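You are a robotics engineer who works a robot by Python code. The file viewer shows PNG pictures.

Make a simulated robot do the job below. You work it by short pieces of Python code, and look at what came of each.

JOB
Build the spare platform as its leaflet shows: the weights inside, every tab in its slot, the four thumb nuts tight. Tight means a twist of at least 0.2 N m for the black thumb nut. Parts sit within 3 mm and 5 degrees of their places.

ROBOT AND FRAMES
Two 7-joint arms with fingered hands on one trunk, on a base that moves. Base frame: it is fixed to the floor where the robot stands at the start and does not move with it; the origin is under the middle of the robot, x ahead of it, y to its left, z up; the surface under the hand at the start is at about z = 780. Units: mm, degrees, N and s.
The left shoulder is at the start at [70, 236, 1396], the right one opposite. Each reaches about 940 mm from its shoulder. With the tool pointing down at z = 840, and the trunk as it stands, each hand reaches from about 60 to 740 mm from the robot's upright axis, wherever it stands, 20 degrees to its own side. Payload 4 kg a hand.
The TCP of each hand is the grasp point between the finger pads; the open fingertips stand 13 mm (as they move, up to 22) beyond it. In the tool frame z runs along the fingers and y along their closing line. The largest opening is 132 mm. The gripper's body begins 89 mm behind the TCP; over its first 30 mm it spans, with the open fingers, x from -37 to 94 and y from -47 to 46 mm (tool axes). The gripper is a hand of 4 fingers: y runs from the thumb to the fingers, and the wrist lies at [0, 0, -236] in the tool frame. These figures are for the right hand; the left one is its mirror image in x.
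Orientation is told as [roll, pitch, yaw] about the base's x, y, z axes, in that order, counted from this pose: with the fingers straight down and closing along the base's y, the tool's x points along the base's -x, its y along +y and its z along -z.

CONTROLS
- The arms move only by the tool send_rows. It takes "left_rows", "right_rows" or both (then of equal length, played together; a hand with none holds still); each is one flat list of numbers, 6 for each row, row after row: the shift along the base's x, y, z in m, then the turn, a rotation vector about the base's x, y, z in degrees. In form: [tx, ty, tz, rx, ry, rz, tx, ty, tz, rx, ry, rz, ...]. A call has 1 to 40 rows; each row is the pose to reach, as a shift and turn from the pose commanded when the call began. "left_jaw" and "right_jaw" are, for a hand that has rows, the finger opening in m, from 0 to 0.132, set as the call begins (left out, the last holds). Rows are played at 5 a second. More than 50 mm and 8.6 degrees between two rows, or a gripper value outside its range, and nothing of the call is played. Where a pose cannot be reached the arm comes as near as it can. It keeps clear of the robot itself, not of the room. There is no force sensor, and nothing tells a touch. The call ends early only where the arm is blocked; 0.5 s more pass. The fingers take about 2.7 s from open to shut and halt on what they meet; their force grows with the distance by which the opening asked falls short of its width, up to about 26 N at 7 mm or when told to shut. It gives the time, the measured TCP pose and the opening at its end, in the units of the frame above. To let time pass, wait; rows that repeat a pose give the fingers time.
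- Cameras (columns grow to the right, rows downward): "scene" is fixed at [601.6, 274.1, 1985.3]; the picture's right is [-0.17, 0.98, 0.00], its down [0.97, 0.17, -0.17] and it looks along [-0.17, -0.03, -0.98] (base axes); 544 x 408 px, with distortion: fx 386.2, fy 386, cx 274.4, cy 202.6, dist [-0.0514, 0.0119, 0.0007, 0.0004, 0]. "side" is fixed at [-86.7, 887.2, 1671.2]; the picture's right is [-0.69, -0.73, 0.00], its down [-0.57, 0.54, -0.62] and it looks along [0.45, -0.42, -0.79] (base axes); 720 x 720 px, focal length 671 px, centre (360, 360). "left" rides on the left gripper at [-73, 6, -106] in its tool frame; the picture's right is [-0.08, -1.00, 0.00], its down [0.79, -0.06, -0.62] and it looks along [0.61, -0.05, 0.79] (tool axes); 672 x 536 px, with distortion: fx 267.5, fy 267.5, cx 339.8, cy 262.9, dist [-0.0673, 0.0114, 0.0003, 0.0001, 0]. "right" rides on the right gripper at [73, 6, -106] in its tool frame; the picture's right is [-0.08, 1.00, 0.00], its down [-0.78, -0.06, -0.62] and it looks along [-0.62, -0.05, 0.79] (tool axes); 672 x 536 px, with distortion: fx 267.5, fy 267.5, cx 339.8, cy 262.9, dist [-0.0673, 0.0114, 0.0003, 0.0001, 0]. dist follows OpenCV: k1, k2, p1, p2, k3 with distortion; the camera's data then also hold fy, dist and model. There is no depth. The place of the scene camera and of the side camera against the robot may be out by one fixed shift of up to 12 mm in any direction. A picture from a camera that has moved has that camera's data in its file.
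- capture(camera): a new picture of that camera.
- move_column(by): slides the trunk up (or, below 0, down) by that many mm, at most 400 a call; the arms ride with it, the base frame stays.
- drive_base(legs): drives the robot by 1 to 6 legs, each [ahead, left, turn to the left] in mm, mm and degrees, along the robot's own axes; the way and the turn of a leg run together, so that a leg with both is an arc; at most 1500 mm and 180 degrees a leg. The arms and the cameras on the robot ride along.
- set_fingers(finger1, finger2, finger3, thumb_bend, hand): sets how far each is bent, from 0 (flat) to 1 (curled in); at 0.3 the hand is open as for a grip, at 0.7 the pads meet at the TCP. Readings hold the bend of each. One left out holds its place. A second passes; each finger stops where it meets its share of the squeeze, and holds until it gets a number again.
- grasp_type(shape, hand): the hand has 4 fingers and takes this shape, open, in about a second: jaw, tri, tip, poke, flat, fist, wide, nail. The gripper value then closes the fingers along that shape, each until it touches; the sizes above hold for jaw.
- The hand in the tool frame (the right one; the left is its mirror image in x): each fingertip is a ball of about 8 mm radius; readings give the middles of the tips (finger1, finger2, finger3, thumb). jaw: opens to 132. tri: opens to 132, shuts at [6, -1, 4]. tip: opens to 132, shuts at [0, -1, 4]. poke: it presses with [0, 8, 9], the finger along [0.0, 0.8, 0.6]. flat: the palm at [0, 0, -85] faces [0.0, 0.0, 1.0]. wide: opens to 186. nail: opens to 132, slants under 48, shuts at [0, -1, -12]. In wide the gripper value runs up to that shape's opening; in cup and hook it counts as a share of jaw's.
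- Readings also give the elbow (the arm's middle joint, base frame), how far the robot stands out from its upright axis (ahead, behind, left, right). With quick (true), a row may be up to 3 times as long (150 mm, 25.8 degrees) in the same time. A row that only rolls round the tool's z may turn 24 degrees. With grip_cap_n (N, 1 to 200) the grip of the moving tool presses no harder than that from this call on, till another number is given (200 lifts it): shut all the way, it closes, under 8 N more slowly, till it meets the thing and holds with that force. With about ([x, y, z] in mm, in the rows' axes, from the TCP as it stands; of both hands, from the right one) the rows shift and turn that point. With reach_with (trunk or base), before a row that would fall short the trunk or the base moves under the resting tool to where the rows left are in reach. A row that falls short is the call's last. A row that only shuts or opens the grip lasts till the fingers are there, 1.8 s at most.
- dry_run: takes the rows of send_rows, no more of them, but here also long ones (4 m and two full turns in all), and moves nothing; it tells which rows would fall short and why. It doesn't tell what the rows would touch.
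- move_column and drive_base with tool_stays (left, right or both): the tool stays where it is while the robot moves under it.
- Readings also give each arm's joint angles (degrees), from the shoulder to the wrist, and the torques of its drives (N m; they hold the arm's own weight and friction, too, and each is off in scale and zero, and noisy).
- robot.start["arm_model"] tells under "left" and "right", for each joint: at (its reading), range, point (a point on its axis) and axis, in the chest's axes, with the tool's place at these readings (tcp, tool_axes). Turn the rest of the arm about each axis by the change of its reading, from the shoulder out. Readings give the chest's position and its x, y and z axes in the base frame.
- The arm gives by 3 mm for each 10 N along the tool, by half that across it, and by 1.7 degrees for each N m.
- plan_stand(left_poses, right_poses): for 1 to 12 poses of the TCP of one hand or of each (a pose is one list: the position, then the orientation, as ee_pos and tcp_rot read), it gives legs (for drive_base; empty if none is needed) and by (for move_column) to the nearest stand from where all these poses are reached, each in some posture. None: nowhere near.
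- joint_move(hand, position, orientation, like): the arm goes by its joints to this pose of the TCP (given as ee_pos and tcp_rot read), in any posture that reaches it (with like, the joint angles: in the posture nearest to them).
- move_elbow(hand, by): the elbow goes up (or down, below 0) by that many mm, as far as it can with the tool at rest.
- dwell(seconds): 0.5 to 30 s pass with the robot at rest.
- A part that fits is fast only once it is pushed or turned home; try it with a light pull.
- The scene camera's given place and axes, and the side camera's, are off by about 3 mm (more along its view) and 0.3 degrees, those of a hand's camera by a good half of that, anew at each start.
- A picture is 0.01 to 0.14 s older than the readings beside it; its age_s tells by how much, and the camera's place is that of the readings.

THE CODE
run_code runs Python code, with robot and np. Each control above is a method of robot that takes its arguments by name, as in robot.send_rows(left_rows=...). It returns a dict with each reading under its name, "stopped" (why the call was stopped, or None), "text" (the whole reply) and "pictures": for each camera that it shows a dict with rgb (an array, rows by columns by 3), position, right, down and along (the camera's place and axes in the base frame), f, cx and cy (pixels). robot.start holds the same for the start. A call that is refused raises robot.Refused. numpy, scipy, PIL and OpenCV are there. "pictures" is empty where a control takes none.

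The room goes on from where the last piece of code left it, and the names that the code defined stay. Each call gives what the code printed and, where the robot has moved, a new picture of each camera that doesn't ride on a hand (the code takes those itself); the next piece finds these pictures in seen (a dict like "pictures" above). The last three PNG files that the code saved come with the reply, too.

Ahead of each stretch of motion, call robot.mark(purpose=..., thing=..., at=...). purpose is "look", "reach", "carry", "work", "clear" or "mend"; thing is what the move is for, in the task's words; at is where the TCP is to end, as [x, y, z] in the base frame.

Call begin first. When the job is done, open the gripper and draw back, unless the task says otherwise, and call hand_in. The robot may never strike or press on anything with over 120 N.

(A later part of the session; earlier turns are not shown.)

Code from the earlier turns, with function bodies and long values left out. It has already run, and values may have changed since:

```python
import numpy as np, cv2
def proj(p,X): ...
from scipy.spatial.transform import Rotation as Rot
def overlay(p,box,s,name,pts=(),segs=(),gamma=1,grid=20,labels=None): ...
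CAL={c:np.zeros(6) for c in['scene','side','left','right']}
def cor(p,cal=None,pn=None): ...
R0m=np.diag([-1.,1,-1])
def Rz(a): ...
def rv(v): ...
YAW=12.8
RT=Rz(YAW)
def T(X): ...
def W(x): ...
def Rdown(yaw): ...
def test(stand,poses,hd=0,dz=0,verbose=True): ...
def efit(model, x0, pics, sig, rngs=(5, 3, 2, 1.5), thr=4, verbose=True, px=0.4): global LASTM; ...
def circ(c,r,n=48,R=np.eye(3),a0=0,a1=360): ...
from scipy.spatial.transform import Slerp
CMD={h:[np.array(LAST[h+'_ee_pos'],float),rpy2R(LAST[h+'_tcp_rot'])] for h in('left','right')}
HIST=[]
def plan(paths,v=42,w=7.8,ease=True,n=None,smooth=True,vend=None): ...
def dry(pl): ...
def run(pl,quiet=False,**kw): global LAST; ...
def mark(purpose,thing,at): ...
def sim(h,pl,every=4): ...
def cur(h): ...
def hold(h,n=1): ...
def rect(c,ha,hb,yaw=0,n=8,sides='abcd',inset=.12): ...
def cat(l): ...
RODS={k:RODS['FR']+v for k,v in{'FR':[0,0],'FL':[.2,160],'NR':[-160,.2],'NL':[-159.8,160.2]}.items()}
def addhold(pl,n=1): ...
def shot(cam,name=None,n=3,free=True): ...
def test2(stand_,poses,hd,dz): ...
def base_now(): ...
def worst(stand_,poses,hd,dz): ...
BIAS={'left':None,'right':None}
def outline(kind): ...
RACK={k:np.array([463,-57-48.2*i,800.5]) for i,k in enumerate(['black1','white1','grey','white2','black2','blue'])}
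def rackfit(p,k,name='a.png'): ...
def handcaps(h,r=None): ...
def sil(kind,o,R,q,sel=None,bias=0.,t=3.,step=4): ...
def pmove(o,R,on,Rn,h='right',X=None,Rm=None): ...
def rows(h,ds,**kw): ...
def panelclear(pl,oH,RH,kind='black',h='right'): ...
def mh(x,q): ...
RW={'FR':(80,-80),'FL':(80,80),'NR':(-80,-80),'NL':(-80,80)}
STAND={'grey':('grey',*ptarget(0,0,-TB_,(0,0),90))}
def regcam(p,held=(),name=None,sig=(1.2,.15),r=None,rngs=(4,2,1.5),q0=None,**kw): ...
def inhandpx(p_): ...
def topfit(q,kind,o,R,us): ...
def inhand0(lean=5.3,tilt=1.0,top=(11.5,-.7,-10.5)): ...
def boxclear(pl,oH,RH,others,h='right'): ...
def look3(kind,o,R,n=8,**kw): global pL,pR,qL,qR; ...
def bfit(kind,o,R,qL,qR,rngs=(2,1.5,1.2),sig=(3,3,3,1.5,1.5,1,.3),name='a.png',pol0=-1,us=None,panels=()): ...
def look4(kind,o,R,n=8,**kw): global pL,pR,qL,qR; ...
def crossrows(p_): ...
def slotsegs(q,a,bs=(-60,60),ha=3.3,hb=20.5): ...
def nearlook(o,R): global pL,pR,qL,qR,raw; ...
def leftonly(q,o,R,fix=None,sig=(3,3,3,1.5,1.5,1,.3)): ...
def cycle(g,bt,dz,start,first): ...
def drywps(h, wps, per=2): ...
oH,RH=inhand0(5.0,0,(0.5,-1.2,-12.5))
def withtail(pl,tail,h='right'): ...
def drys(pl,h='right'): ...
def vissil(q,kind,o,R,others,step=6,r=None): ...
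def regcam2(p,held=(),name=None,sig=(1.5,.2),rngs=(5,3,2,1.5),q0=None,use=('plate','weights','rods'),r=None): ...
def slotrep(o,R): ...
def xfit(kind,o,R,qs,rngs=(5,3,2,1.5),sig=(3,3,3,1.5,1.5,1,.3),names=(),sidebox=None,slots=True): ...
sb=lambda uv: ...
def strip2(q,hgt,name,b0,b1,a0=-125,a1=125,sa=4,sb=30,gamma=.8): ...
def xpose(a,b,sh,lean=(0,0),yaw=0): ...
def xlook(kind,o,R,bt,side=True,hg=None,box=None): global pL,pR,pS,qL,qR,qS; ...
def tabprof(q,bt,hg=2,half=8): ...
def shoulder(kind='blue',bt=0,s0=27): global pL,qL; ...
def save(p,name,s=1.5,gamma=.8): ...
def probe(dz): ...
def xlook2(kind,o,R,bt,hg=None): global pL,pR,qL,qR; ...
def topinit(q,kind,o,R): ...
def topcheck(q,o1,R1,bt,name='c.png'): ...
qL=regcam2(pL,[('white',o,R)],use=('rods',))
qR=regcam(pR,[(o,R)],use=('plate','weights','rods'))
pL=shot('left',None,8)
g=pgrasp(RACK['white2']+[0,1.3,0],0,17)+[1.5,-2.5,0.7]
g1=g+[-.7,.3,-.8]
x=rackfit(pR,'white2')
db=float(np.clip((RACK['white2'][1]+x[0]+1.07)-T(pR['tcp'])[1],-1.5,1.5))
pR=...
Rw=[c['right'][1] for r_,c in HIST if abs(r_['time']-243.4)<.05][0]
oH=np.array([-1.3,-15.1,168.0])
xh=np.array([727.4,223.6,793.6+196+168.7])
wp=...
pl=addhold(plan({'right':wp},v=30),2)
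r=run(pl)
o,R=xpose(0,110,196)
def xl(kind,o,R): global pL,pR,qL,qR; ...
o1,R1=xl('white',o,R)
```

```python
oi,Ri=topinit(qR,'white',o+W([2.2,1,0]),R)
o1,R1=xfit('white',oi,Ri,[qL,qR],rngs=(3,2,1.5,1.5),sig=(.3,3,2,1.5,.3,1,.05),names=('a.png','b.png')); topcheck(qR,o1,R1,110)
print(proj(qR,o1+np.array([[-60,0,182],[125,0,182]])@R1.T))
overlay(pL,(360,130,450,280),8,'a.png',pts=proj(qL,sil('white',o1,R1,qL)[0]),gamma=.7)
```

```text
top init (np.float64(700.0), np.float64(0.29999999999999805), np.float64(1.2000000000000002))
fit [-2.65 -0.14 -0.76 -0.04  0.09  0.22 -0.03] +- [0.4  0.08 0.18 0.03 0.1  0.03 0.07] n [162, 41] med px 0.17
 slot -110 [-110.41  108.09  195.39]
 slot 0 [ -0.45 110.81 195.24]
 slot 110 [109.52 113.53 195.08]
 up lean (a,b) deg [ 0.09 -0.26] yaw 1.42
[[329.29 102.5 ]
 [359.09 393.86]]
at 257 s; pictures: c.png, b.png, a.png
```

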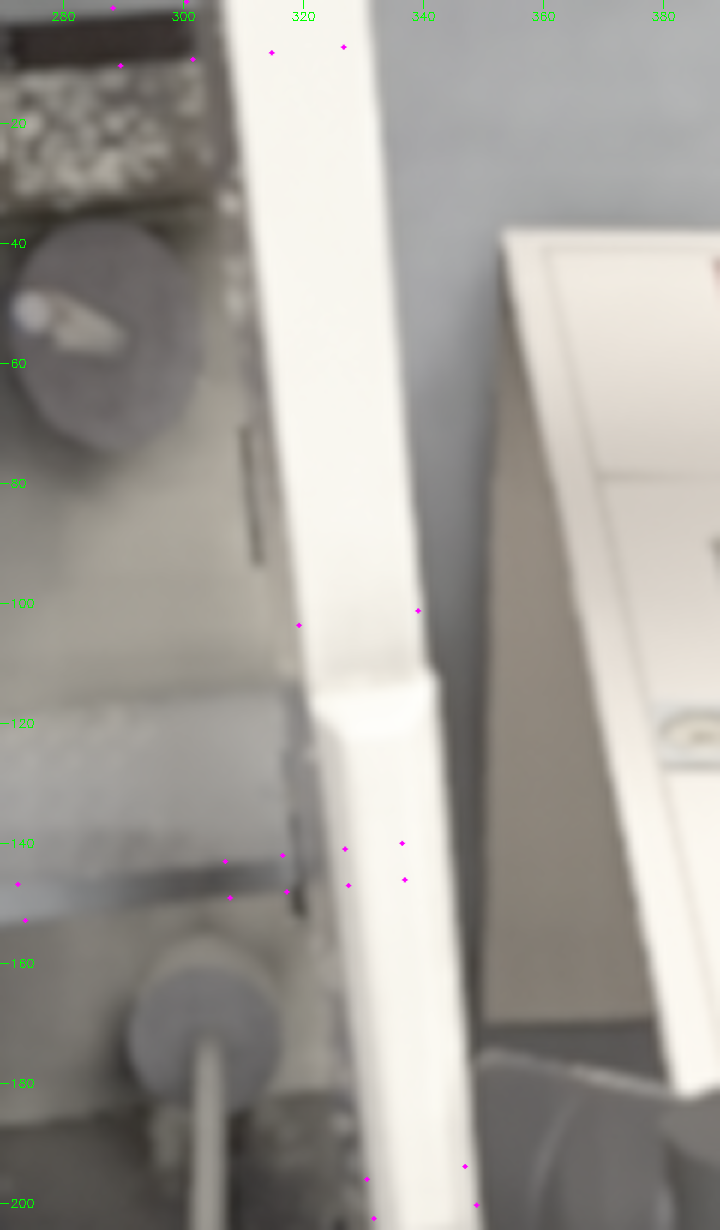

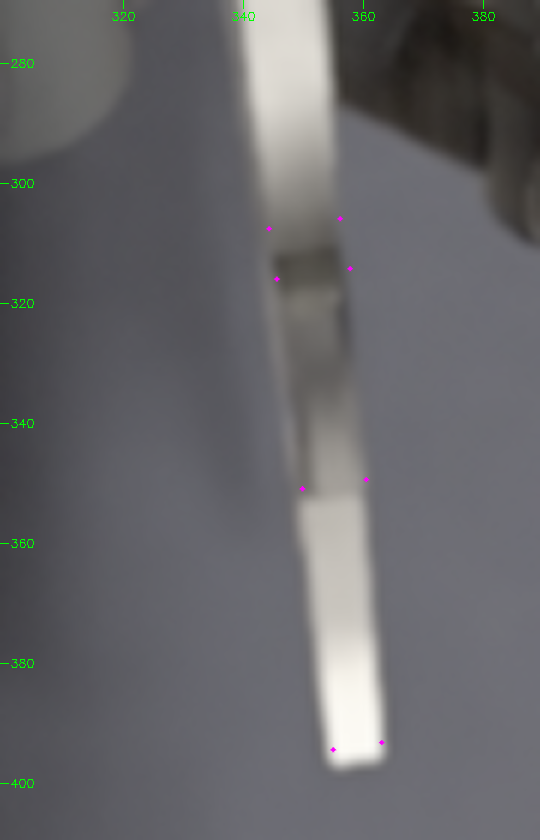

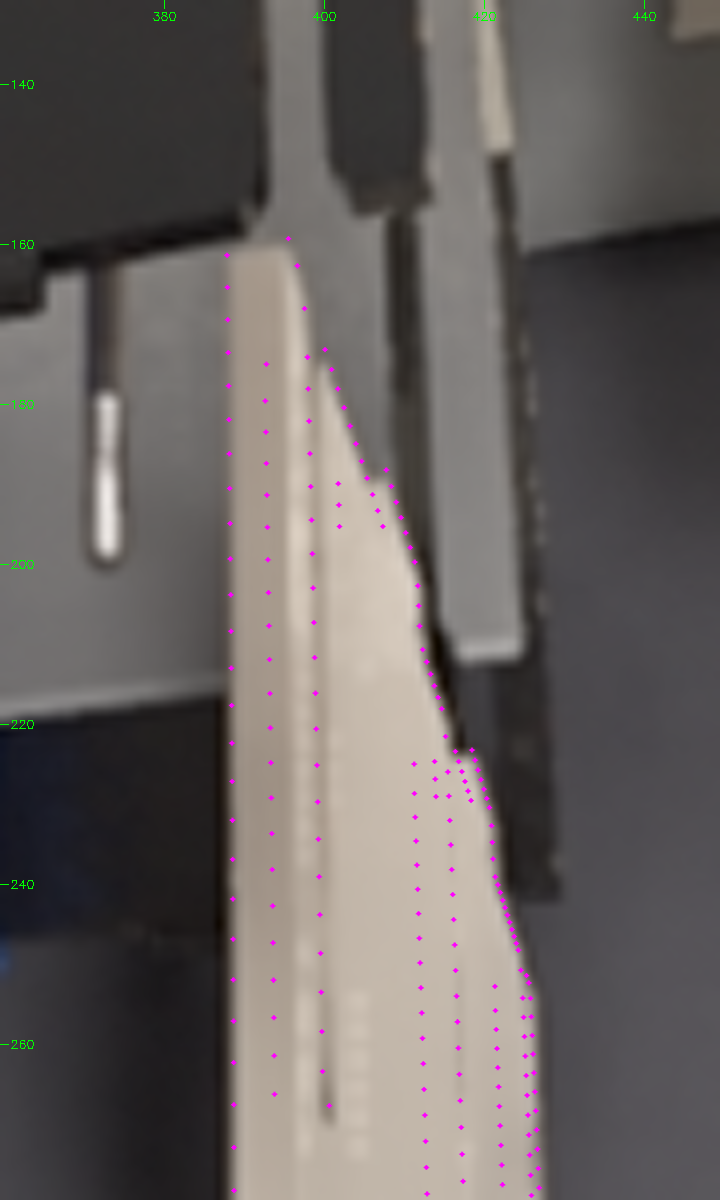

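```python
o1c=o1+W([2.3,-.5,.5])
tg=[pmove(o1c,R1,*xpose(0,110,s)) for s in(192,188,185,182,178,173,165,155,146,140,140)]
X=np.array([W(x) for x,R_ in tg]); Rm=np.array([R_ for x,R_ in tg])
X[0]=(X[0]*2+CMD['right'][0]-[0,0,4])/3; Rm[0]=Rot.from_matrix([Rm[0],Rm[0],CMD['right'][1]]).mean().as_matrix()
print(T(X[-1]))
r=run({'right':(X,Rm)})
o,R=xpose(0,110,140)
pL=shot('left',None,8); pR=shot('right',None,8)
qL=regcam2(pL,[('white',o,R)],use=('rods',)); qR=regcam(pR,[(o,R)],use=('plate','weights','rods'))
oi,Ri=topinit(qR,'white',o,R); o1,R1=xfit('white',oi,Ri,[qL,qR],rngs=(3,2,1.5,1.5),sig=(.5,3,2,1.5,.3,1,.05),names=('a.png','b.png')); save(pR,'R.png')
overlay(pL,(360,70,450,280),6,'a.png',pts=proj(qL,sil('white',o1,R1,qL)[0]),gamma=.7)
```

```text
[ 725.21  224.07 1102.58]
right t 259.2 at [ 724.37  227.37 1102.5 ] err [-0.83  3.3  -0.08] [ 0.15 -0.11  0.08] w 2.6
    q [100.6, 38.4, -116.9, 80.3, -65.8, 13.6, 62.7] tau [22.69, 0.71, 8.66, 0.05, 0.4, 0.08, -0.05] elb [ 524.   -2. 1499.]
fit [-0.38  0.56  1.1   0.04  0.12  0.06  0.25  0.   -0.12 -0.41  0.14] +- [0.24 0.22 0.28 0.04 0.04 0.03 0.15 0.2  0.2  0.06 0.1 ] n [433] med px 0.12
fit [-0.91 -0.62 -0.99  0.   -0.08 -0.02  0.25 -0.11  0.18] +- [0.44 0.61 0.67 0.1  0.07 0.05 0.15 0.11 0.07] n [116] med px 0.16
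top init (np.float64(691.0647886613729), np.float64(-0.1500000000000017), np.float64(0.30000000000000027))
fit [-4.23  1.1   0.51  0.35  0.28 -0.11 -0.01] +- [0.57 0.12 0.13 0.04 0.08 0.03 0.05] n [145, 40] med px 0.16
 slot -110 [-114.24  110.72  141.04]
 slot 0 [ -4.24 111.08 140.51]
 slot 110 [105.76 111.44 139.98]
 up lean (a,b) deg [ 0.28 -0.2 ] yaw 0.19
at 259 s; pictures: scene, side, b.png, R.png, a.png
```

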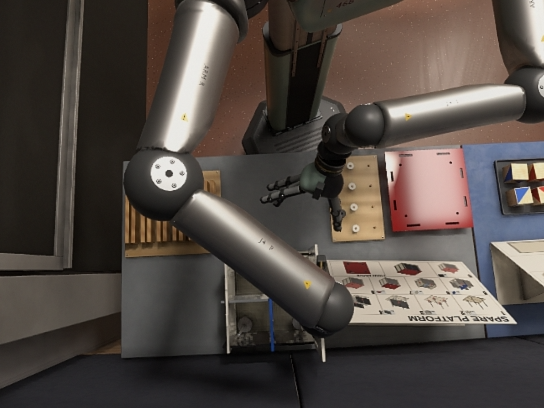

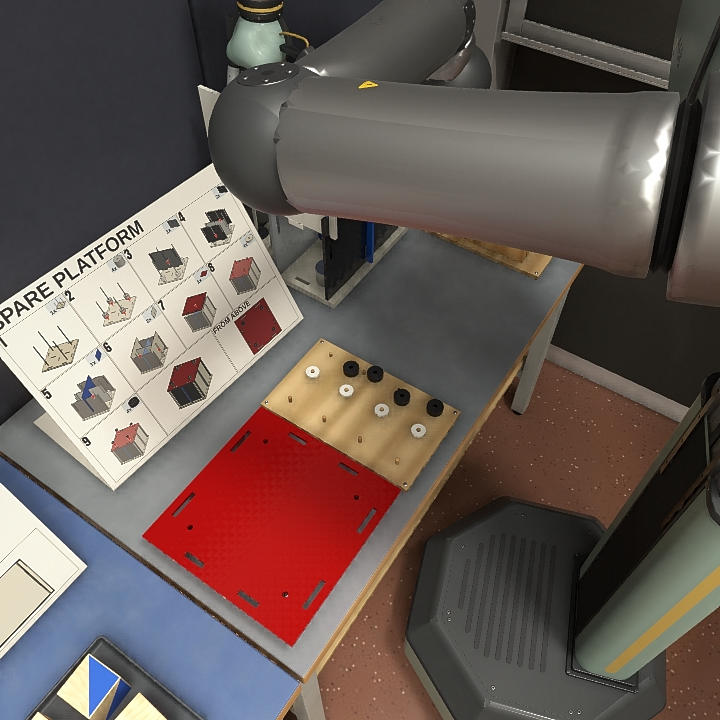

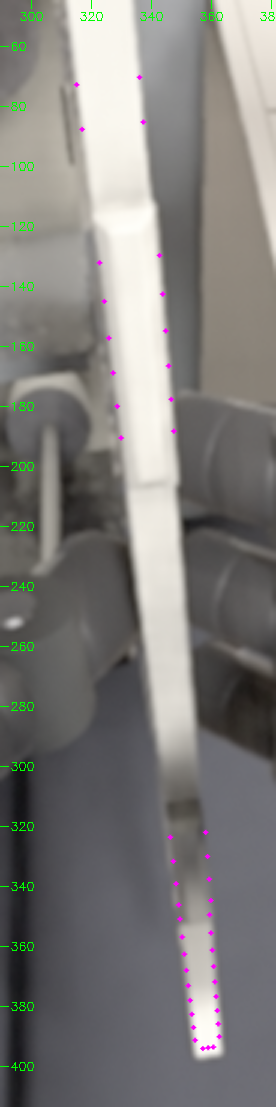

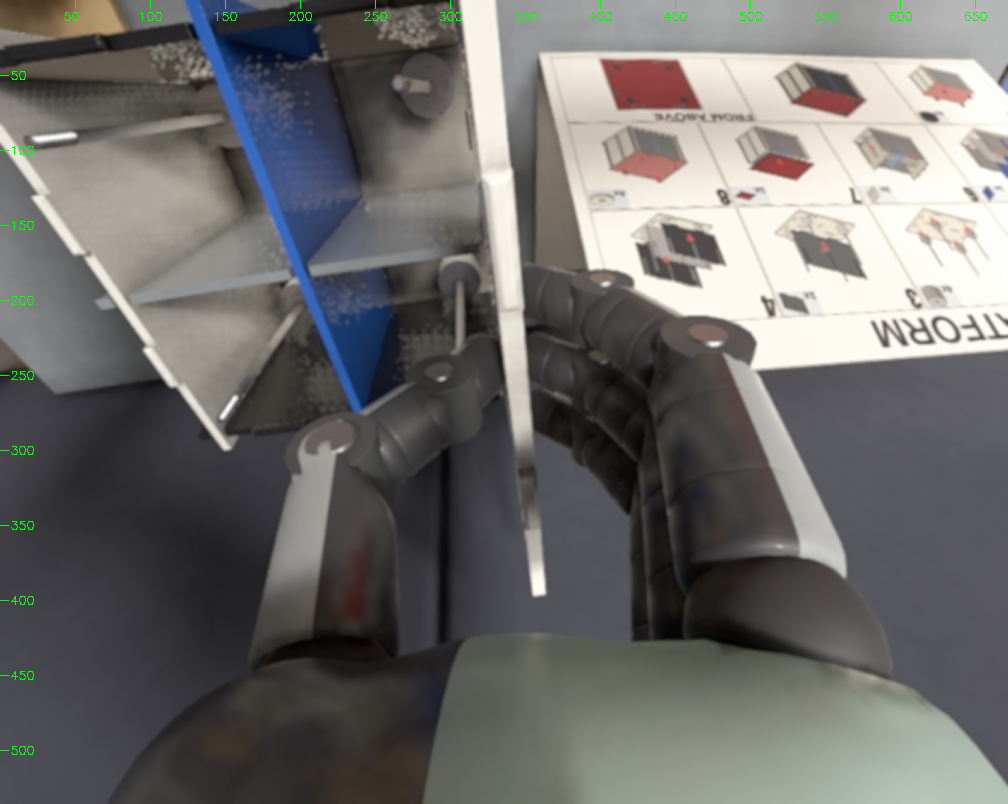

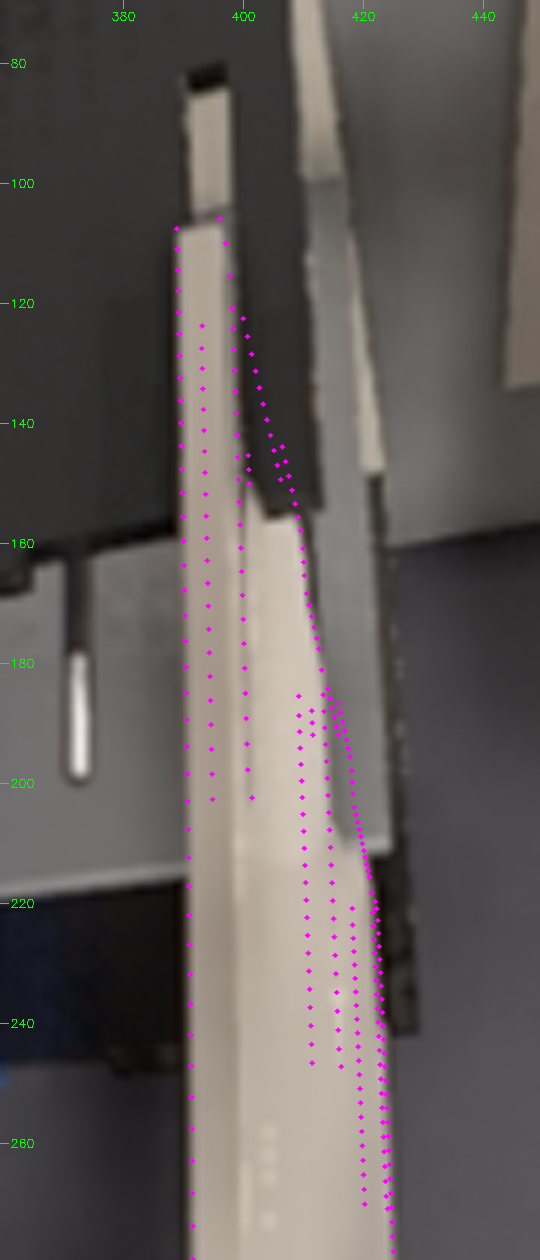

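```python
r=rows('right',[(0.2,-.2,-5),(.4,-.5,-15),(.5,-.6,-27),(.5,-.6,-38),(.5,-.6,-45),(.5,-.6,-50),(.5,-.6,-54),(.5,-.6,-58),(.5,-.6,-62),(.5,-.6,-62)])
o,R=xpose(0,110,78)
pL=shot('left',None,8); pR=shot('right',None,8)
qL=regcam2(pL,[('white',o,R)],use=('rods',))
overlay(pL,(360,20,450,300),5,'a.png',pts=proj(qL,sil('white',o,R,qL)[0][::2]),gamma=.7); inhandpx(pR)
```

```text
right t 261.3 at [ 724.06  226.   1040.  ] err [-1.64  2.53 -0.58] [ 0.15 -0.11 -0.02] w 2.6
    q [94.4, 36.6, -119.0, 76.5, -59.6, 11.5, 61.8] tau [22.47, 1.81, 8.02, 0.1, 0.33, 0.02, 0.0] elb [ 534.    8. 1466.]
fit [-0.34  0.56  1.27  0.04  0.15  0.05  0.25 -0.   -0.1  -0.35  0.15] +- [0.24 0.22 0.28 0.04 0.04 0.03 0.15 0.2  0.19 0.06 0.09] n [419] med px 0.13
R_165 [ 724.1  226.3 1040.1] top right [335.68, 335.6, 337.51] top left [313.69, 323.5, 320.84, 348.66] sliver [310.9, 316.57]
at 261 s; pictures: scene, side, a.png
```

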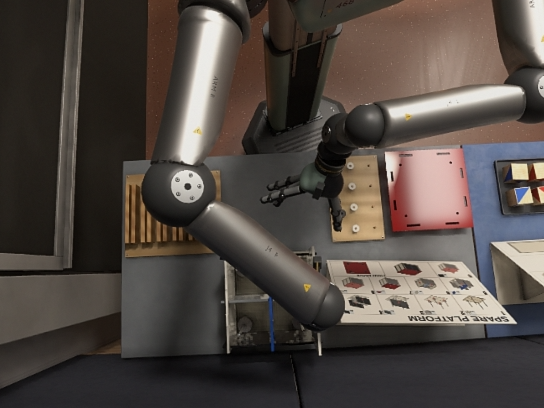

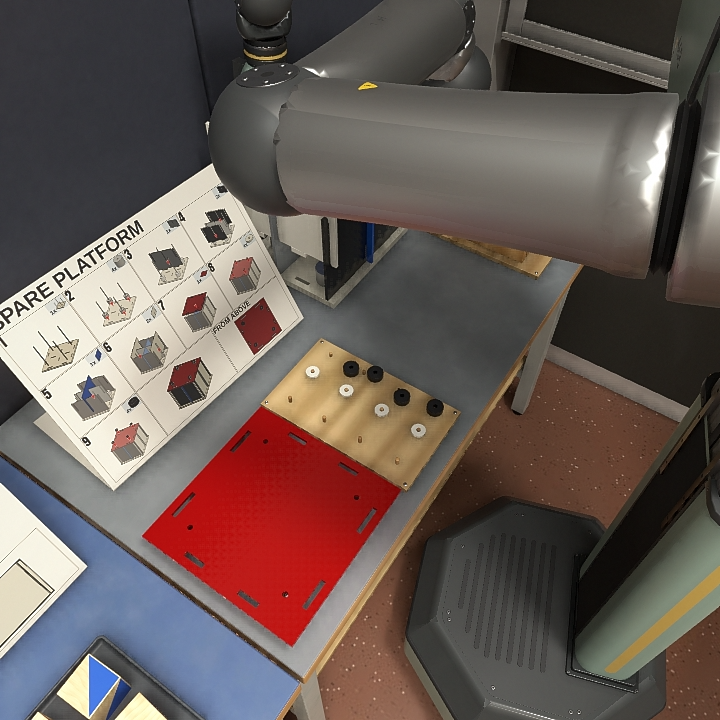

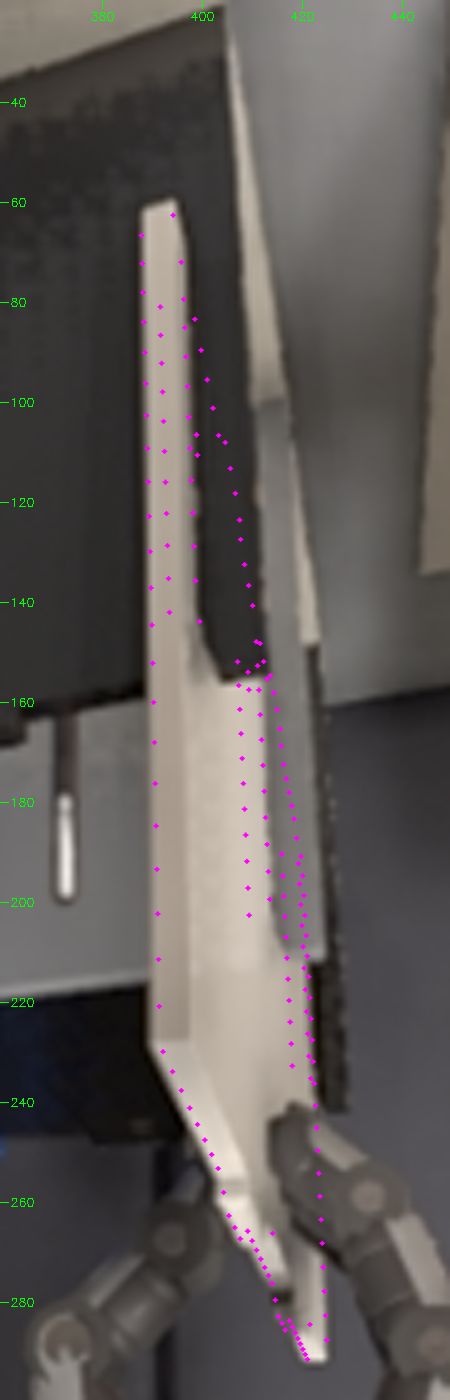

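```python
r=rows('right',[(0.1,-.3,-5),(.2,-.6,-15),(.3,-.8,-27),(.3,-.8,-37),(.3,-.8,-45),(.3,-.8,-49),(.3,-.8,-49)])
r=run(hold('right',3),right_jaw=0.006)
o,R=xpose(0,110,0)
pL=shot('left',None,8); q=dict(qL); q['rgb']=pL['rgb']
P=outline('white'); X=np.vstack([o+np.c_[P[:,0],0*P[:,0]+y,P[:,1]]@R.T for y in(-3,3)]); P2=np.vstack([P,P])
overlay(pL,(350,0,460,260),5,'a.png',pts=proj(q,X[(P2[:,1]>100)|(P2[:,0]<-120)]),gamma=.6)
```

```text
right t 262.8 at [723.24 226.91 993.3 ] err [-2.76  4.24  1.72] [ 0.14 -0.21 -0.02] w 2.6
    q [88.8, 34.7, -119.3, 71.8, -55.6, 10.3, 60.0] tau [20.92, 2.92, 5.44, -1.08, -0.53, -0.31, -0.03] elb [ 534.   21. 1440.]
right t 263.9 at [724.86 225.   992.2 ] err [-1.15  2.33  0.62] [ 0.04 -0.31  0.08] w 6.2
    q [88.7, 34.6, -119.3, 71.4, -55.6, 10.3, 59.8] tau [20.83, 2.66, 5.99, 0.14, -0.09, 0.02, -0.03] elb [ 536.   21. 1436.]
at 264 s; pictures: scene, side, a.png
```

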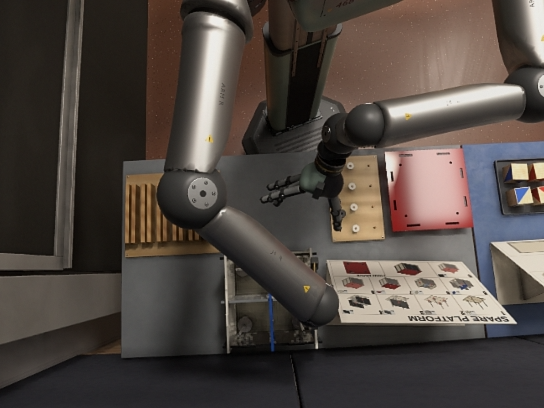

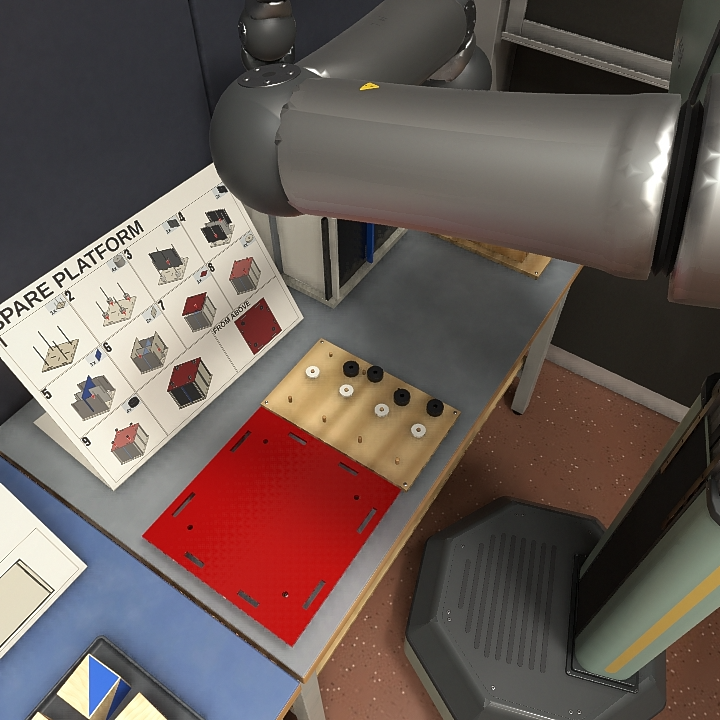

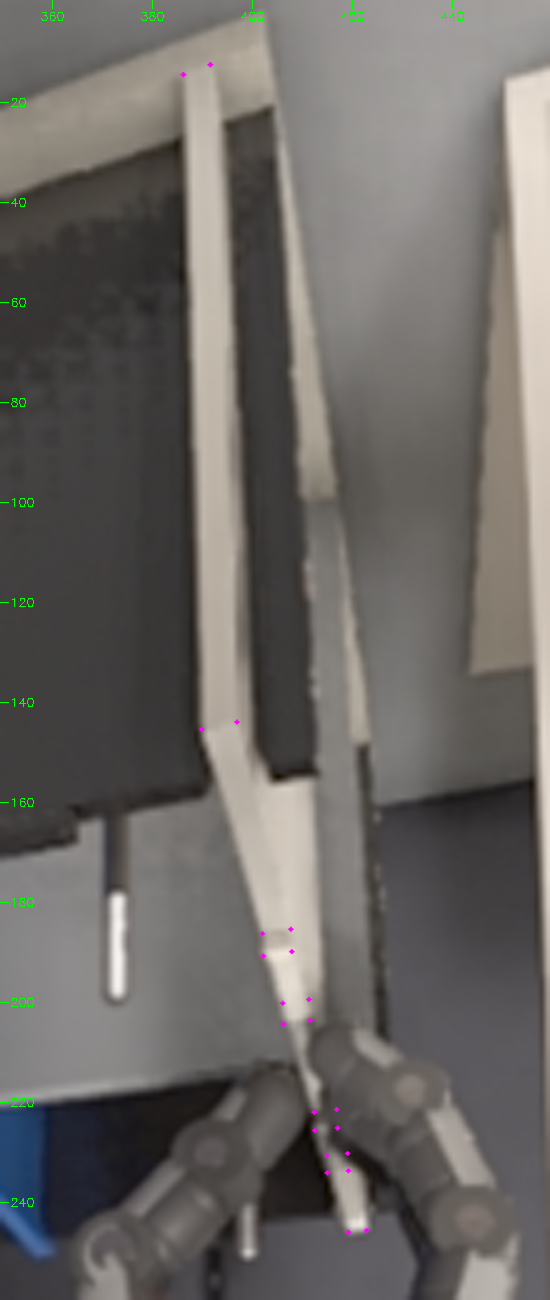

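```python
STAND['whiteL']=('white',*xpose(0,110,0))
def lidhand(h,c,tau=12,da=11.5,inset=0,yaw=0,depth=9,tip=(74,4.5),thumb=False):
    # c: lid centre (a,b, z of its underside); returns TCP (table) and R
    s=1 if h=='left' else -1
    R=Rz(YAW+yaw)@rv([-s*tau,0,0])@Rz(0 if(h=='left' or thumb) else 180)@R0m
    tipw=np.asarray(c,float)+Rz(yaw)@[da,s*(131-inset),-depth]
    return tipw-T(R@[0,-tip[0] if thumb else tip[0],tip[1]]),R
for h in('left','right'):
    x,R=lidhand(h,(432,618,813.3)); print(h,x,T(R[:,2]),T(R[:,1]),'wrist',x+T(R@[0,0,-236]))
def lposes(thumb=False):
    P=[]
    for n,c in(('pick',(432,618,813.3)),('lift',(440,600,900)),('mid',(470,330,1000)),('pre',(560,130,1015)),('over',(726,117,1015)),('place',(726,117,975.6))):
        for h in('left','right'): P.append((n,h,*lidhand(h,c,thumb=thumb and h=='right')))
    return P
for st,hd,dz in(((55,200),0,0),((55,200),0,-100),((55,240),0,-50),((55,260),-8,-50),((55,289),-10,-50),((55,160),8,-50),((55,200),8,-50),((55,220),-5,0)):
    print(st,hd,dz,test2(st,lposes(),hd,dz))
```

```text
left [443.5  677.55 824.09] [-0.   -0.21 -0.98] [ 0.    0.98 -0.21] wrist [ 443.5   726.62 1054.93]
right [443.5  558.45 824.09] [ 0.    0.21 -0.98] [-0.   -0.98 -0.21] wrist [ 443.5   509.38 1054.93]
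(55, 200) 0 0 [39, -227, 30, -224, 23, 30, 28, 26, 14, 24, 11, 24]
(55, 200) 0 -100 [28, -207, 31, -212, 18, 31, 29, 26, 16, 21, 15, 22]
(55, 240) 0 -50 [34, -159, 24, -106, 21, 28, 31, 26, 9, 17, 8, 22]
(55, 260) -8 -50 [39, -214, 30, -187, 15, 31, 30, 27, 21, 16, 21, 18]
(55, 289) -10 -50 [38, -170, 27, -138, 14, 32, 30, 26, 21, 11, 20, 17]
(55, 160) 8 -50 [32, -198, 24, -218, 25, 31, 29, 26, 6, 23, 4, 26]
(55, 200) 8 -50 [32, -146, 25, -78, 23, 30, 28, 23, 1, 24, 1, 24]
(55, 220) -5 0 [41, -244, 31, -242, 20, 28, 30, 26, 21, 22, 19, 22]
at 264 s; pictures: none, as the robot has not moved
```

```python
here=tuple(base_now()[0]); hd0=base_now()[1]; print(here,hd0)
pick=[('pick',h,*lidhand(h,(432,618,813.3))) for h in('left','right')]
for dz in(60,0,-100,-150,-200,-230): print('pick',dz,worst(here,pick,hd0,dz))
test(here,pick,hd0,-180)
plc=[(n,h,*lidhand(h,c)) for n,c in(('over',(726,117,1020)),('place',(726,117,975.6))) for h in('left','right')]
nuts=[('rod','left',np.r_[RODS[k],990],Rdown(y)) for k in RODS for y in(90,)]+[('tray','left',np.array([a,b,795.]),Rdown(90)) for a,b in((343,386),(540,386),(342,336))]
for st,hd in(((66,70),-7),((66,90),-7),((66,110),-10),((66,110),-15),((66,80),-12),((66,50),-3),((60,130),-15)):
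    for dz in(30,-20,-80): print(st,hd,dz,worst(st,plc,hd,dz),test2(st,nuts,hd,dz))
```

```text
(np.float64(52.9237365215419), np.float64(289.3657514506483)) 18.909602204527257
pick 60 [(37, 526), (19, 205)]
pick 0 [(34, 523), (22, 202)]
pick -100 [(29, 801), (22, 211)]
pick -150 [(25, 791), (22, 216)]
pick -200 [(24, 786), (22, 219)]
pick -230 [(20, 782), (22, 221)]
pick      left   [  99.   48. -120.  101.  -60.   12. -146.] margin 24 elbow [ 200.  840. 1243.]
pick      right  [  91.   -1. -107.   90.  -62.   -3.  -70.] margin 22 elbow [ 509.  232. 1214.]
(66, 70) -7 30 [(27, 204), (7, -112), (29, 223), (6, -107)] [-17, 20, 24, 24, 34, 38, 32]
(66, 70) -7 -20 [(25, 350), (7, -113), (27, 201), (7, -113)] [8, 16, 23, 21, 25, 33, 24]
(66, 70) -7 -80 [(22, 354), (9, -115), (24, 351), (8, -115)] [6, 12, 22, 20, 15, 29, 14]
(66, 90) -7 30 [(28, 219), (9, -105), (29, 232), (8, -100)] [-25, 19, 21, 24, 33, 37, 32]
(66, 90) -7 -20 [(26, 237), (10, -106), (27, 216), (9, -105)] [-12, 17, 23, 23, 25, 33, 23]
(66, 90) -7 -80 [(23, 360), (12, -110), (25, 357), (11, -107)] [8, 15, 22, 21, 15, 27, 13]
(66, 110) -10 30 [(28, 220), (7, -93), (29, 245), (6, -86)] [-21, 20, 24, 24, 32, 38, 31]
(66, 110) -10 -20 [(25, 368), (7, -96), (27, 219), (6, -92)] [-6, 18, 22, 22, 23, 32, 22]
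(66, 110) -10 -80 [(24, 373), (8, -98), (25, 370), (7, -96)] [8, 11, 22, 21, 13, 29, 12]
(66, 110) -15 30 [(27, 210), -23, (30, 220), -61] [8, 21, 23, 24, 30, 40, 30]
(66, 110) -15 -20 [(25, 380), (0, -89), (27, 206), -19] [10, 18, 22, 20, 21, 35, 21]
(66, 110) -15 -80 [(23, 386), (0, -93), (25, 382), (0, -90)] [13, 14, 20, 20, 11, 29, 10]
(66, 80) -12 30 [(28, 191), (0, -99), (29, 212), -50] [8, 20, 23, 23, 32, 39, 30]
(66, 80) -12 -20 [(26, 365), (1, -105), (27, 199), (1, -100)] [17, 17, 23, 20, 23, 35, 22]
(66, 80) -12 -80 [(23, 370), (1, -109), (25, 367), (1, -107)] [12, 14, 23, 18, 13, 29, 12]
(66, 50) -3 30 [(27, 209), (11, -124), (28, 205), (9, -121)] [-29, 18, 23, 23, 36, 37, 34]
(66, 50) -3 -20 [(25, 200), (13, -128), (27, 207), (11, -123)] [-15, 18, 23, 22, 28, 32, 26]
(66, 50) -3 -80 [(22, 337), (14, -133), (24, 335), (13, -130)] [6, 16, 19, 21, 18, 28, 16]
(60, 130) -15 30 [(28, 217), -5, (30, 243), -31] [-13, 21, 24, 23, 30, 38, 30]
(60, 130) -15 -20 [(26, 381), (1, -77), (28, 217), (0, -68)] [8, 16, 23, 22, 22, 35, 21]
(60, 130) -15 -80 [(23, 387), (2, -83), (25, 383), (2, -79)] [11, 14, 21, 20, 11, 29, 11]
at 264 s; pictures: none, as the robot has not moved
```

```python
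import functools
LH=functools.partial(lidhand,da=7,depth=7.5)
plc=[(n,h,*LH(h,c)) for n,c in(('over',(726,117,1020)),('place',(726,117,975.6))) for h in('left','right')]
for st,hd in(((66,110),0),((66,120),0),((66,90),2),((60,120),0),((66,150),-3)):
    for dz in(55,0,-50): print(st,hd,dz,test2(st,plc,hd,dz))
test((66,120),plc,0,0)
pS=shot('side',None,6); pC=shot('scene',None,6); qS=cor(pS); qC=cor(pC)
print(RW,RODS,BIAS,CAL)
```

```text
(66, 110) 0 55 [27, 27, 26, 24]
(66, 110) 0 0 [26, 26, 27, 24]
(66, 110) 0 -50 [22, 25, 25, 25]
(66, 120) 0 55 [27, 27, 25, 24]
(66, 120) 0 0 [26, 26, 26, 26]
(66, 120) 0 -50 [23, 23, 26, 26]
(66, 90) 2 55 [26, 26, 25, 25]
(66, 90) 2 0 [24, 26, 25, 27]
(66, 90) 2 -50 [24, 25, 25, 26]
(60, 120) 0 55 [25, 26, 24, 24]
(60, 120) 0 0 [23, 24, 26, 26]
(60, 120) 0 -50 [23, 23, 25, 25]
(66, 150) -3 55 [28, 26, 28, 22]
(66, 150) -3 0 [26, 25, 27, 25]
(66, 150) -3 -50 [25, 19, 25, 23]
over      left   [  96.    7. -122.   54.  -57.   30. -126.] margin 25 elbow [ 480.  370. 1420.]
over      right  [  97.    7. -122.   55.  -57.   31. -125.] margin 25 elbow [ 480. -136. 1420.]
place     left   [  90.    6. -118.   48.  -59.   26. -131.] margin 25 elbow [ 481.  361. 1381.]
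place     right  [  92.    6. -123.   51.  -54.   29. -126.] margin 24 elbow [ 481. -127. 1391.]
{'FR': (80, -80), 'FL': (80, 80), 'NR': (-80, -80), 'NL': (-80, 80)} {'FR': array([805.8,  37.4]), 'FL': array([806. , 197.4]), 'NR': array([645.8,  37.6]), 'NL': array([646. , 197.6])} {'left': None, 'right': None} {'scene': array([ 0.51,  0.21,  1.56, -0.22, -0.11,  0.12]), 'side': array([ 0.11, -0.18,  2.2 , -0.17,  0.1 , -0.01]), 'left': array([-0.99,  0.37, -1.51, -0.06,  0.05,  0.04]), 'right': array([-0.99,  0.3 ,  1.92, -0.05, -0.01,  0.02]), 'shift': array([ 2.96,  1.09, -7.71])}
at 264 s; pictures: none, as the robot has not moved
```

```python
def lidm(x,q,c0=np.array([432,618,819.3]),rh=3.5):
    c=W(c0+x[:3]); R=RT@Rz(x[3]); parts=[]
    for s,n in zip('abcd',[(1,0),(0,1),(-1,0),(0,-1)]):
        nn=R@np.r_[n,0]; vis=(q['position']-(c+125*nn))@nn>0
        parts.append(rect(c-[0,0,6 if vis else 0],125+x[4],125+x[4],x[3],16,s))
    return cat(parts)
x=efit(lidm,np.zeros(5),[qS],[3,3,.3,1,.3],rngs=(4,2,1.5))
c=W(np.array([432,618,819.3])+x[:3]); Hs=np.array([c+RT@Rz(x[3])@[a,b,0] for a in(-80,80) for b in(-80,80)])
overlay(pS,(130,390,420,660),4,'a.png',pts=proj(qS,lidm(x,qS)[0]),segs=[proj(qS,circ(h_,4,16)[0]) for h_ in Hs],gamma=.7)
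LID=np.array([432,618,813.3])+x[:3]; LYAW=x[3]
c=cur('right'); hv={h:LH(h,LID+[0,0,215],yaw=LYAW) for h in CMD}
def turn(R0,R1,sgn,f):
    # part f of the way from R0 to R1, turning about the vertical in the sense sgn
    yaw=lambda R:np.degrees(np.arctan2(R[1,1],R[0,1]))
    d=(yaw(R1)-yaw(R0))%360; d=d if sgn>0 else d-360
    return Rz(d*f)@Slerp([0,1],Rot.from_matrix([R0,Rz(-d)@R1]))(f).as_matrix()
for sg in(1,-1):
    R0,R1=CMD['left'][1],hv['left'][1]; c0=cur('left')
    wl=[(c0+(hv['left'][0]-c0)*f,turn(R0,R1,sg,f)) for f in(.25,.5,.75,1)]
    pl=plan({'left':wl}); print(sg,len(pl['left'][0]),drys(pl,'left')); sim('left',pl,6)
```

```text
fit [ 0.79 -1.16 -0.01 -0.05 -0.14] +- [0.19 0.22 0.3  0.09 0.14] n [64] med px 0.36
1 30 left hand would fall short: row 21, 22, 23, 24, 25, 26, 27, 28, 29, 30 (row 21: joint 5, 7 at its end (1 is at the shoul  first at [ 465.  544. 1056.]
0 [ 528.  217. 1094.] [ 79.  -7. -98.  99. -66. -42.  56.] 0.0 elb [ 378.  572. 1392.]
6 [ 510.  313. 1083.] [  91.  -16. -108.   94.  -84.  -24.  114.] 3.6 elb [ 387.  517. 1459.]
12 [ 491.  412. 1072.] [  95.  -11. -113.   89.  -84.   -2.  144.] 0.8 elb [ 386.  552. 1480.]
18 [ 472.  511. 1060.] [  92.    9. -111.   89.  -83.    7.  167.] 0.0 elb [ 360.  667. 1462.]
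24 [ 453.  610. 1048.] [ 76.  35. -87.  92. -84.  -2. 172.] 107.4 elb [ 262.  791. 1389.]
29 [ 440.  676. 1041.] [ 55.  47. -58.  95. -84. -13. 172.] 196.9 elb [ 174.  826. 1329.]
-1 22 every row is in reach
0 [ 527.  220. 1094.] [ 80.  -4. -99. 101. -62. -40.  48.] 0.0 elb [ 377.  588. 1395.]
6 [ 502.  353. 1078.] [  87.   19. -105.  107.  -51.   -9.   -7.] 0.0 elb [ 332.  720. 1436.]
12 [ 475.  492. 1062.] [  96.   28. -117.  104.  -52.    9.  -62.] 0.0 elb [ 295.  767. 1481.]
18 [ 449.  630. 1046.] [ 104.   39. -132.  103.  -48.   13. -121.] 0.0 elb [ 242.  811. 1510.]
21 [ 440.  676. 1041.] [ 106.   42. -137.  102.  -45.   15. -141.] 0.0 elb [ 222.  824. 1516.]
at 264 s; pictures: scene, side, a.png
```

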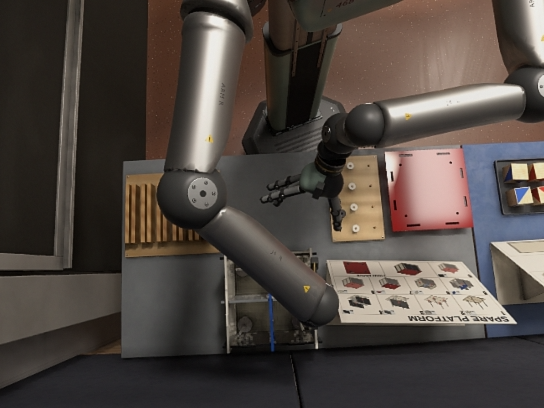

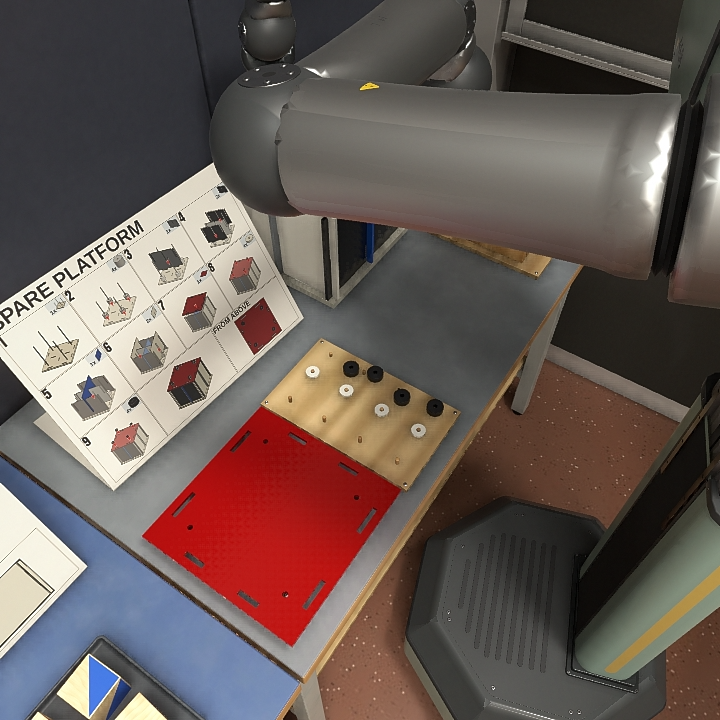

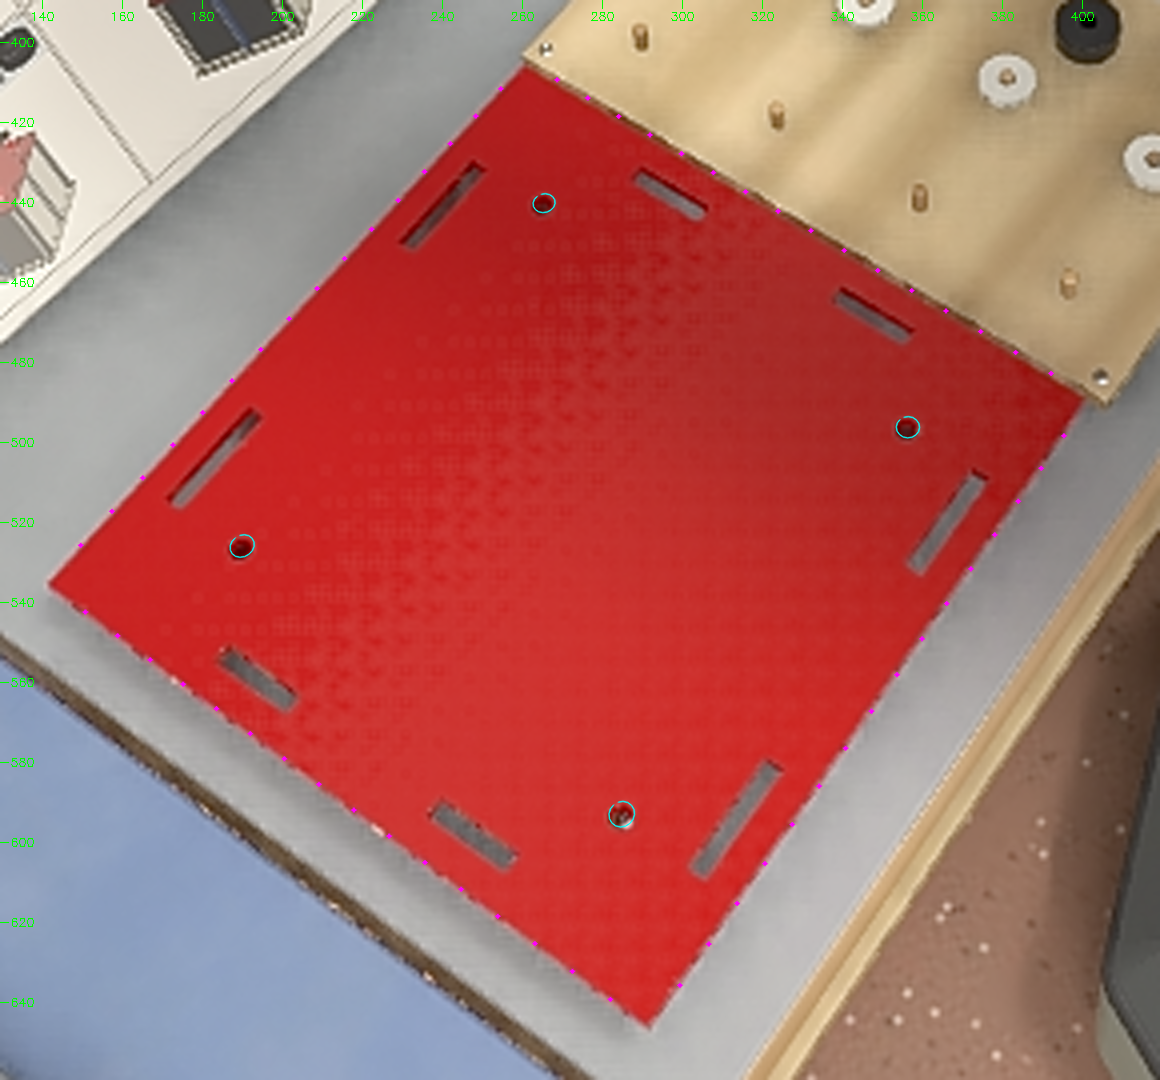

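```python
R0,R1=CMD['left'][1],hv['left'][1]; c0=cur('left')
wl=[(c0+(hv['left'][0]-c0)*f,turn(R0,R1,-1,f)) for f in(.25,.5,.75,1)]
R0r,R1r=CMD['right'][1],hv['right'][1]; c=cur('right')
for sg in(1,-1):
    wr=[(c+[-1,-1,30],R0r),((690,225,1062),turn(R0r,R1r,sg,.06)),((610,280,1070),turn(R0r,R1r,sg,.33)),((520,400,1058),turn(R0r,R1r,sg,.66)),(hv['right'][0],R1r)]
    pl=plan({'right':wr}); print(sg,len(pl['right'][0]),drys(pl)); sim('right',pl,6)
    if sg==1: wr1=wr
pl=plan({'left':wl,'right':wr1}); print(len(pl['left'][0]),dry(pl)[:600])
print(np.round(np.linalg.norm(pl['left'][0]-pl['right'][0],axis=1)))
print(np.round(T(pl['left'][0]))[::3]); print(np.round(T(pl['right'][0]))[::3])
```

```text
1 27 right hand would fall short: row 19, 20, 21, 22, 23, 24, 25, 26, 27 (row 19: the arm would meet the other arm; short by   first at [ 507.  422. 1056.]
0 [ 726.  222. 1007.] [  90.   34. -119.   70.  -57.   12.   59.] 0.0 elb [ 532.   20. 1443.]
6 [ 639.  253. 1069.] [ 101.   35. -122.   94.  -62.    8.   38.] 0.0 elb [ 528.   11. 1501.]
12 [ 571.  323. 1067.] [ 104.   25. -125.  104.  -59.    3.   13.] 0.0 elb [ 533.   74. 1520.]
18 [ 507.  422. 1056.] [ 104.    9. -125.  105.  -53.   -1.  -16.] 0.0 elb [ 523.  166. 1524.]
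24 [ 449.  536. 1043.] [ 103.   -6. -126.   95.  -42.    3.  -53.] 0.0 elb [ 492.  251. 1517.]
26 [ 440.  557. 1041.] [ 102.   -9. -127.   92.  -41.    5.  -59.] 0.0 elb [ 483.  266. 1514.]
-1 26 right hand would fall short: row 14, 15, 16, 17, 18, 19, 20, 21, 22, 23, 24, 25, 26 (row 14: joint 5, 7 at its end (1 is  first at [ 554.  347. 1064.]
0 [ 726.  222. 1008.] [  90.   34. -119.   70.  -57.   12.   59.] 0.0 elb [ 532.   20. 1444.]
6 [ 636.  255. 1069.] [  93.   38. -109.   94.  -72.    1.  117.] 0.0 elb [ 527.   -1. 1465.]
12 [ 566.  330. 1066.] [  87.   29. -100.   96.  -79.   -1.  172.] 9.2 elb [ 536.   55. 1435.]
18 [ 499.  435. 1054.] [ 63.  13. -69.  92. -84. -28. 172.] 351.0 elb [ 502.  140. 1314.]
24 [ 443.  550. 1041.] [  10.  -23.  -21.   93.  -37. -108.  165.] 33.6 elb [ 223.  252. 1154.]
25 [ 440.  557. 1041.] [  10.  -23.  -23.   93.  -34. -107.  168.] 18.6 elb [ 224.  254. 1155.]
27 every row is in reach
left fingertips at the last pose, as now bent (base frame): [[277.0, 865.0, 1030.0], [261.0, 829.0, 1020.0], [232.0, 855.0, 1031.0], [294.0, 686.0, 1052.0]]
right fingertips at the last pose, as now bent (base frame): [[327.0, 640.0, 1034.0], [305.0, 635.0, 1033.0], [283.0, 630.0, 1033.0], [301.0, 653.0, 1040.0]]
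[216. 203. 175. 164. 157. 153. 150. 149. 148. 147. 145. 144. 142. 140. 138. 136. 134. 133. 132. 131. 129. 128. 126. 124. 122. 120. 119.]
[[ 528.  218. 1094.]
 [ 518.  269. 1088.]
 [ 507.  325. 1082.]
 [ 497.  380. 1075.]
 [ 486.  436. 1069.]
 [ 475.  491. 1062.]
 [ 465.  547. 1056.]
 [ 454.  602. 1049.]
 [ 443.  658. 1043.]]
[[ 726.  222. 1007.]
 [ 675.  229. 1064.]
 [ 639.  253. 1069.]
 [ 606.  283. 1070.]
 [ 571.  323. 1067.]
 [ 538.  371. 1061.]
 [ 507.  422. 1056.]
 [ 477.  477. 1050.]
 [ 449.  536. 1043.]]
at 264 s; pictures: scene, side
```

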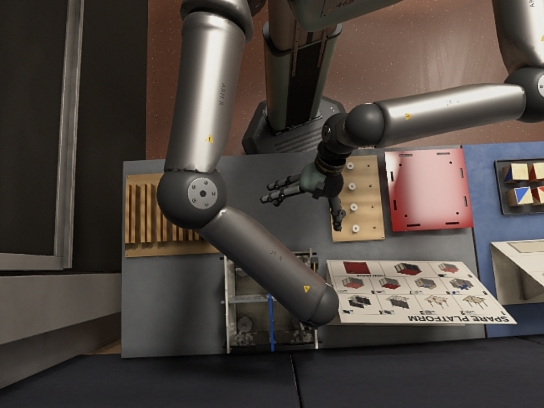

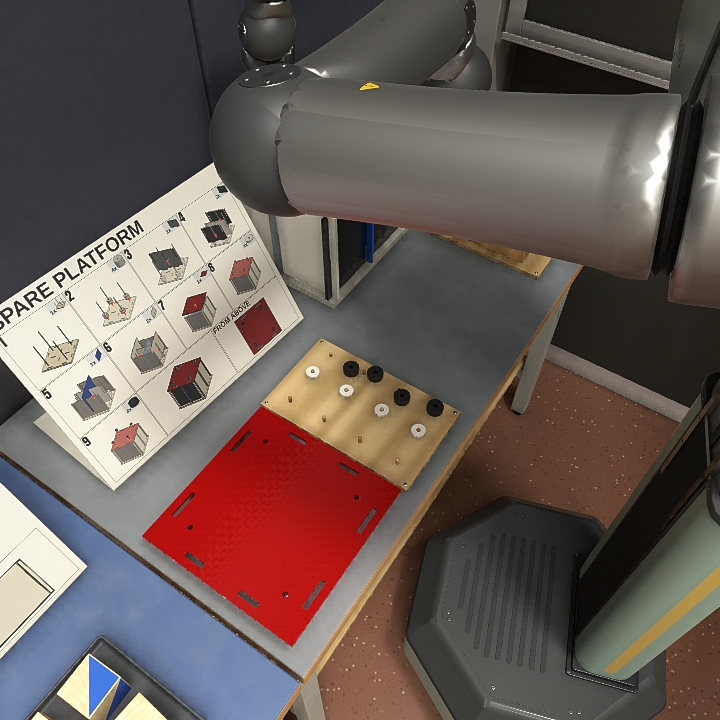

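```python
mark('reach','red lid',LH('left',LID)[0])
r=robot.set_fingers(finger1=.3,finger2=.3,finger3=.3,thumb_bend=1.0,hand='left'); LAST=r
print(r['left_bend'],r['left_fingertips'],r['left_gripper_width'],r['left_shape'],r['stopped'])
pL=shot('left',None,3); save(pL,'L.png')
```

```text
[0.29, 0.3, 0.3, 0.82] [[-22.8, 74.6, 4.4], [0.6, 73.2, 4.1], [23.2, 74.7, 4.9], [0.0, -5.1, 5.3]] 68.0 fingers None
at 265 s; pictures: scene, side, L.png
```

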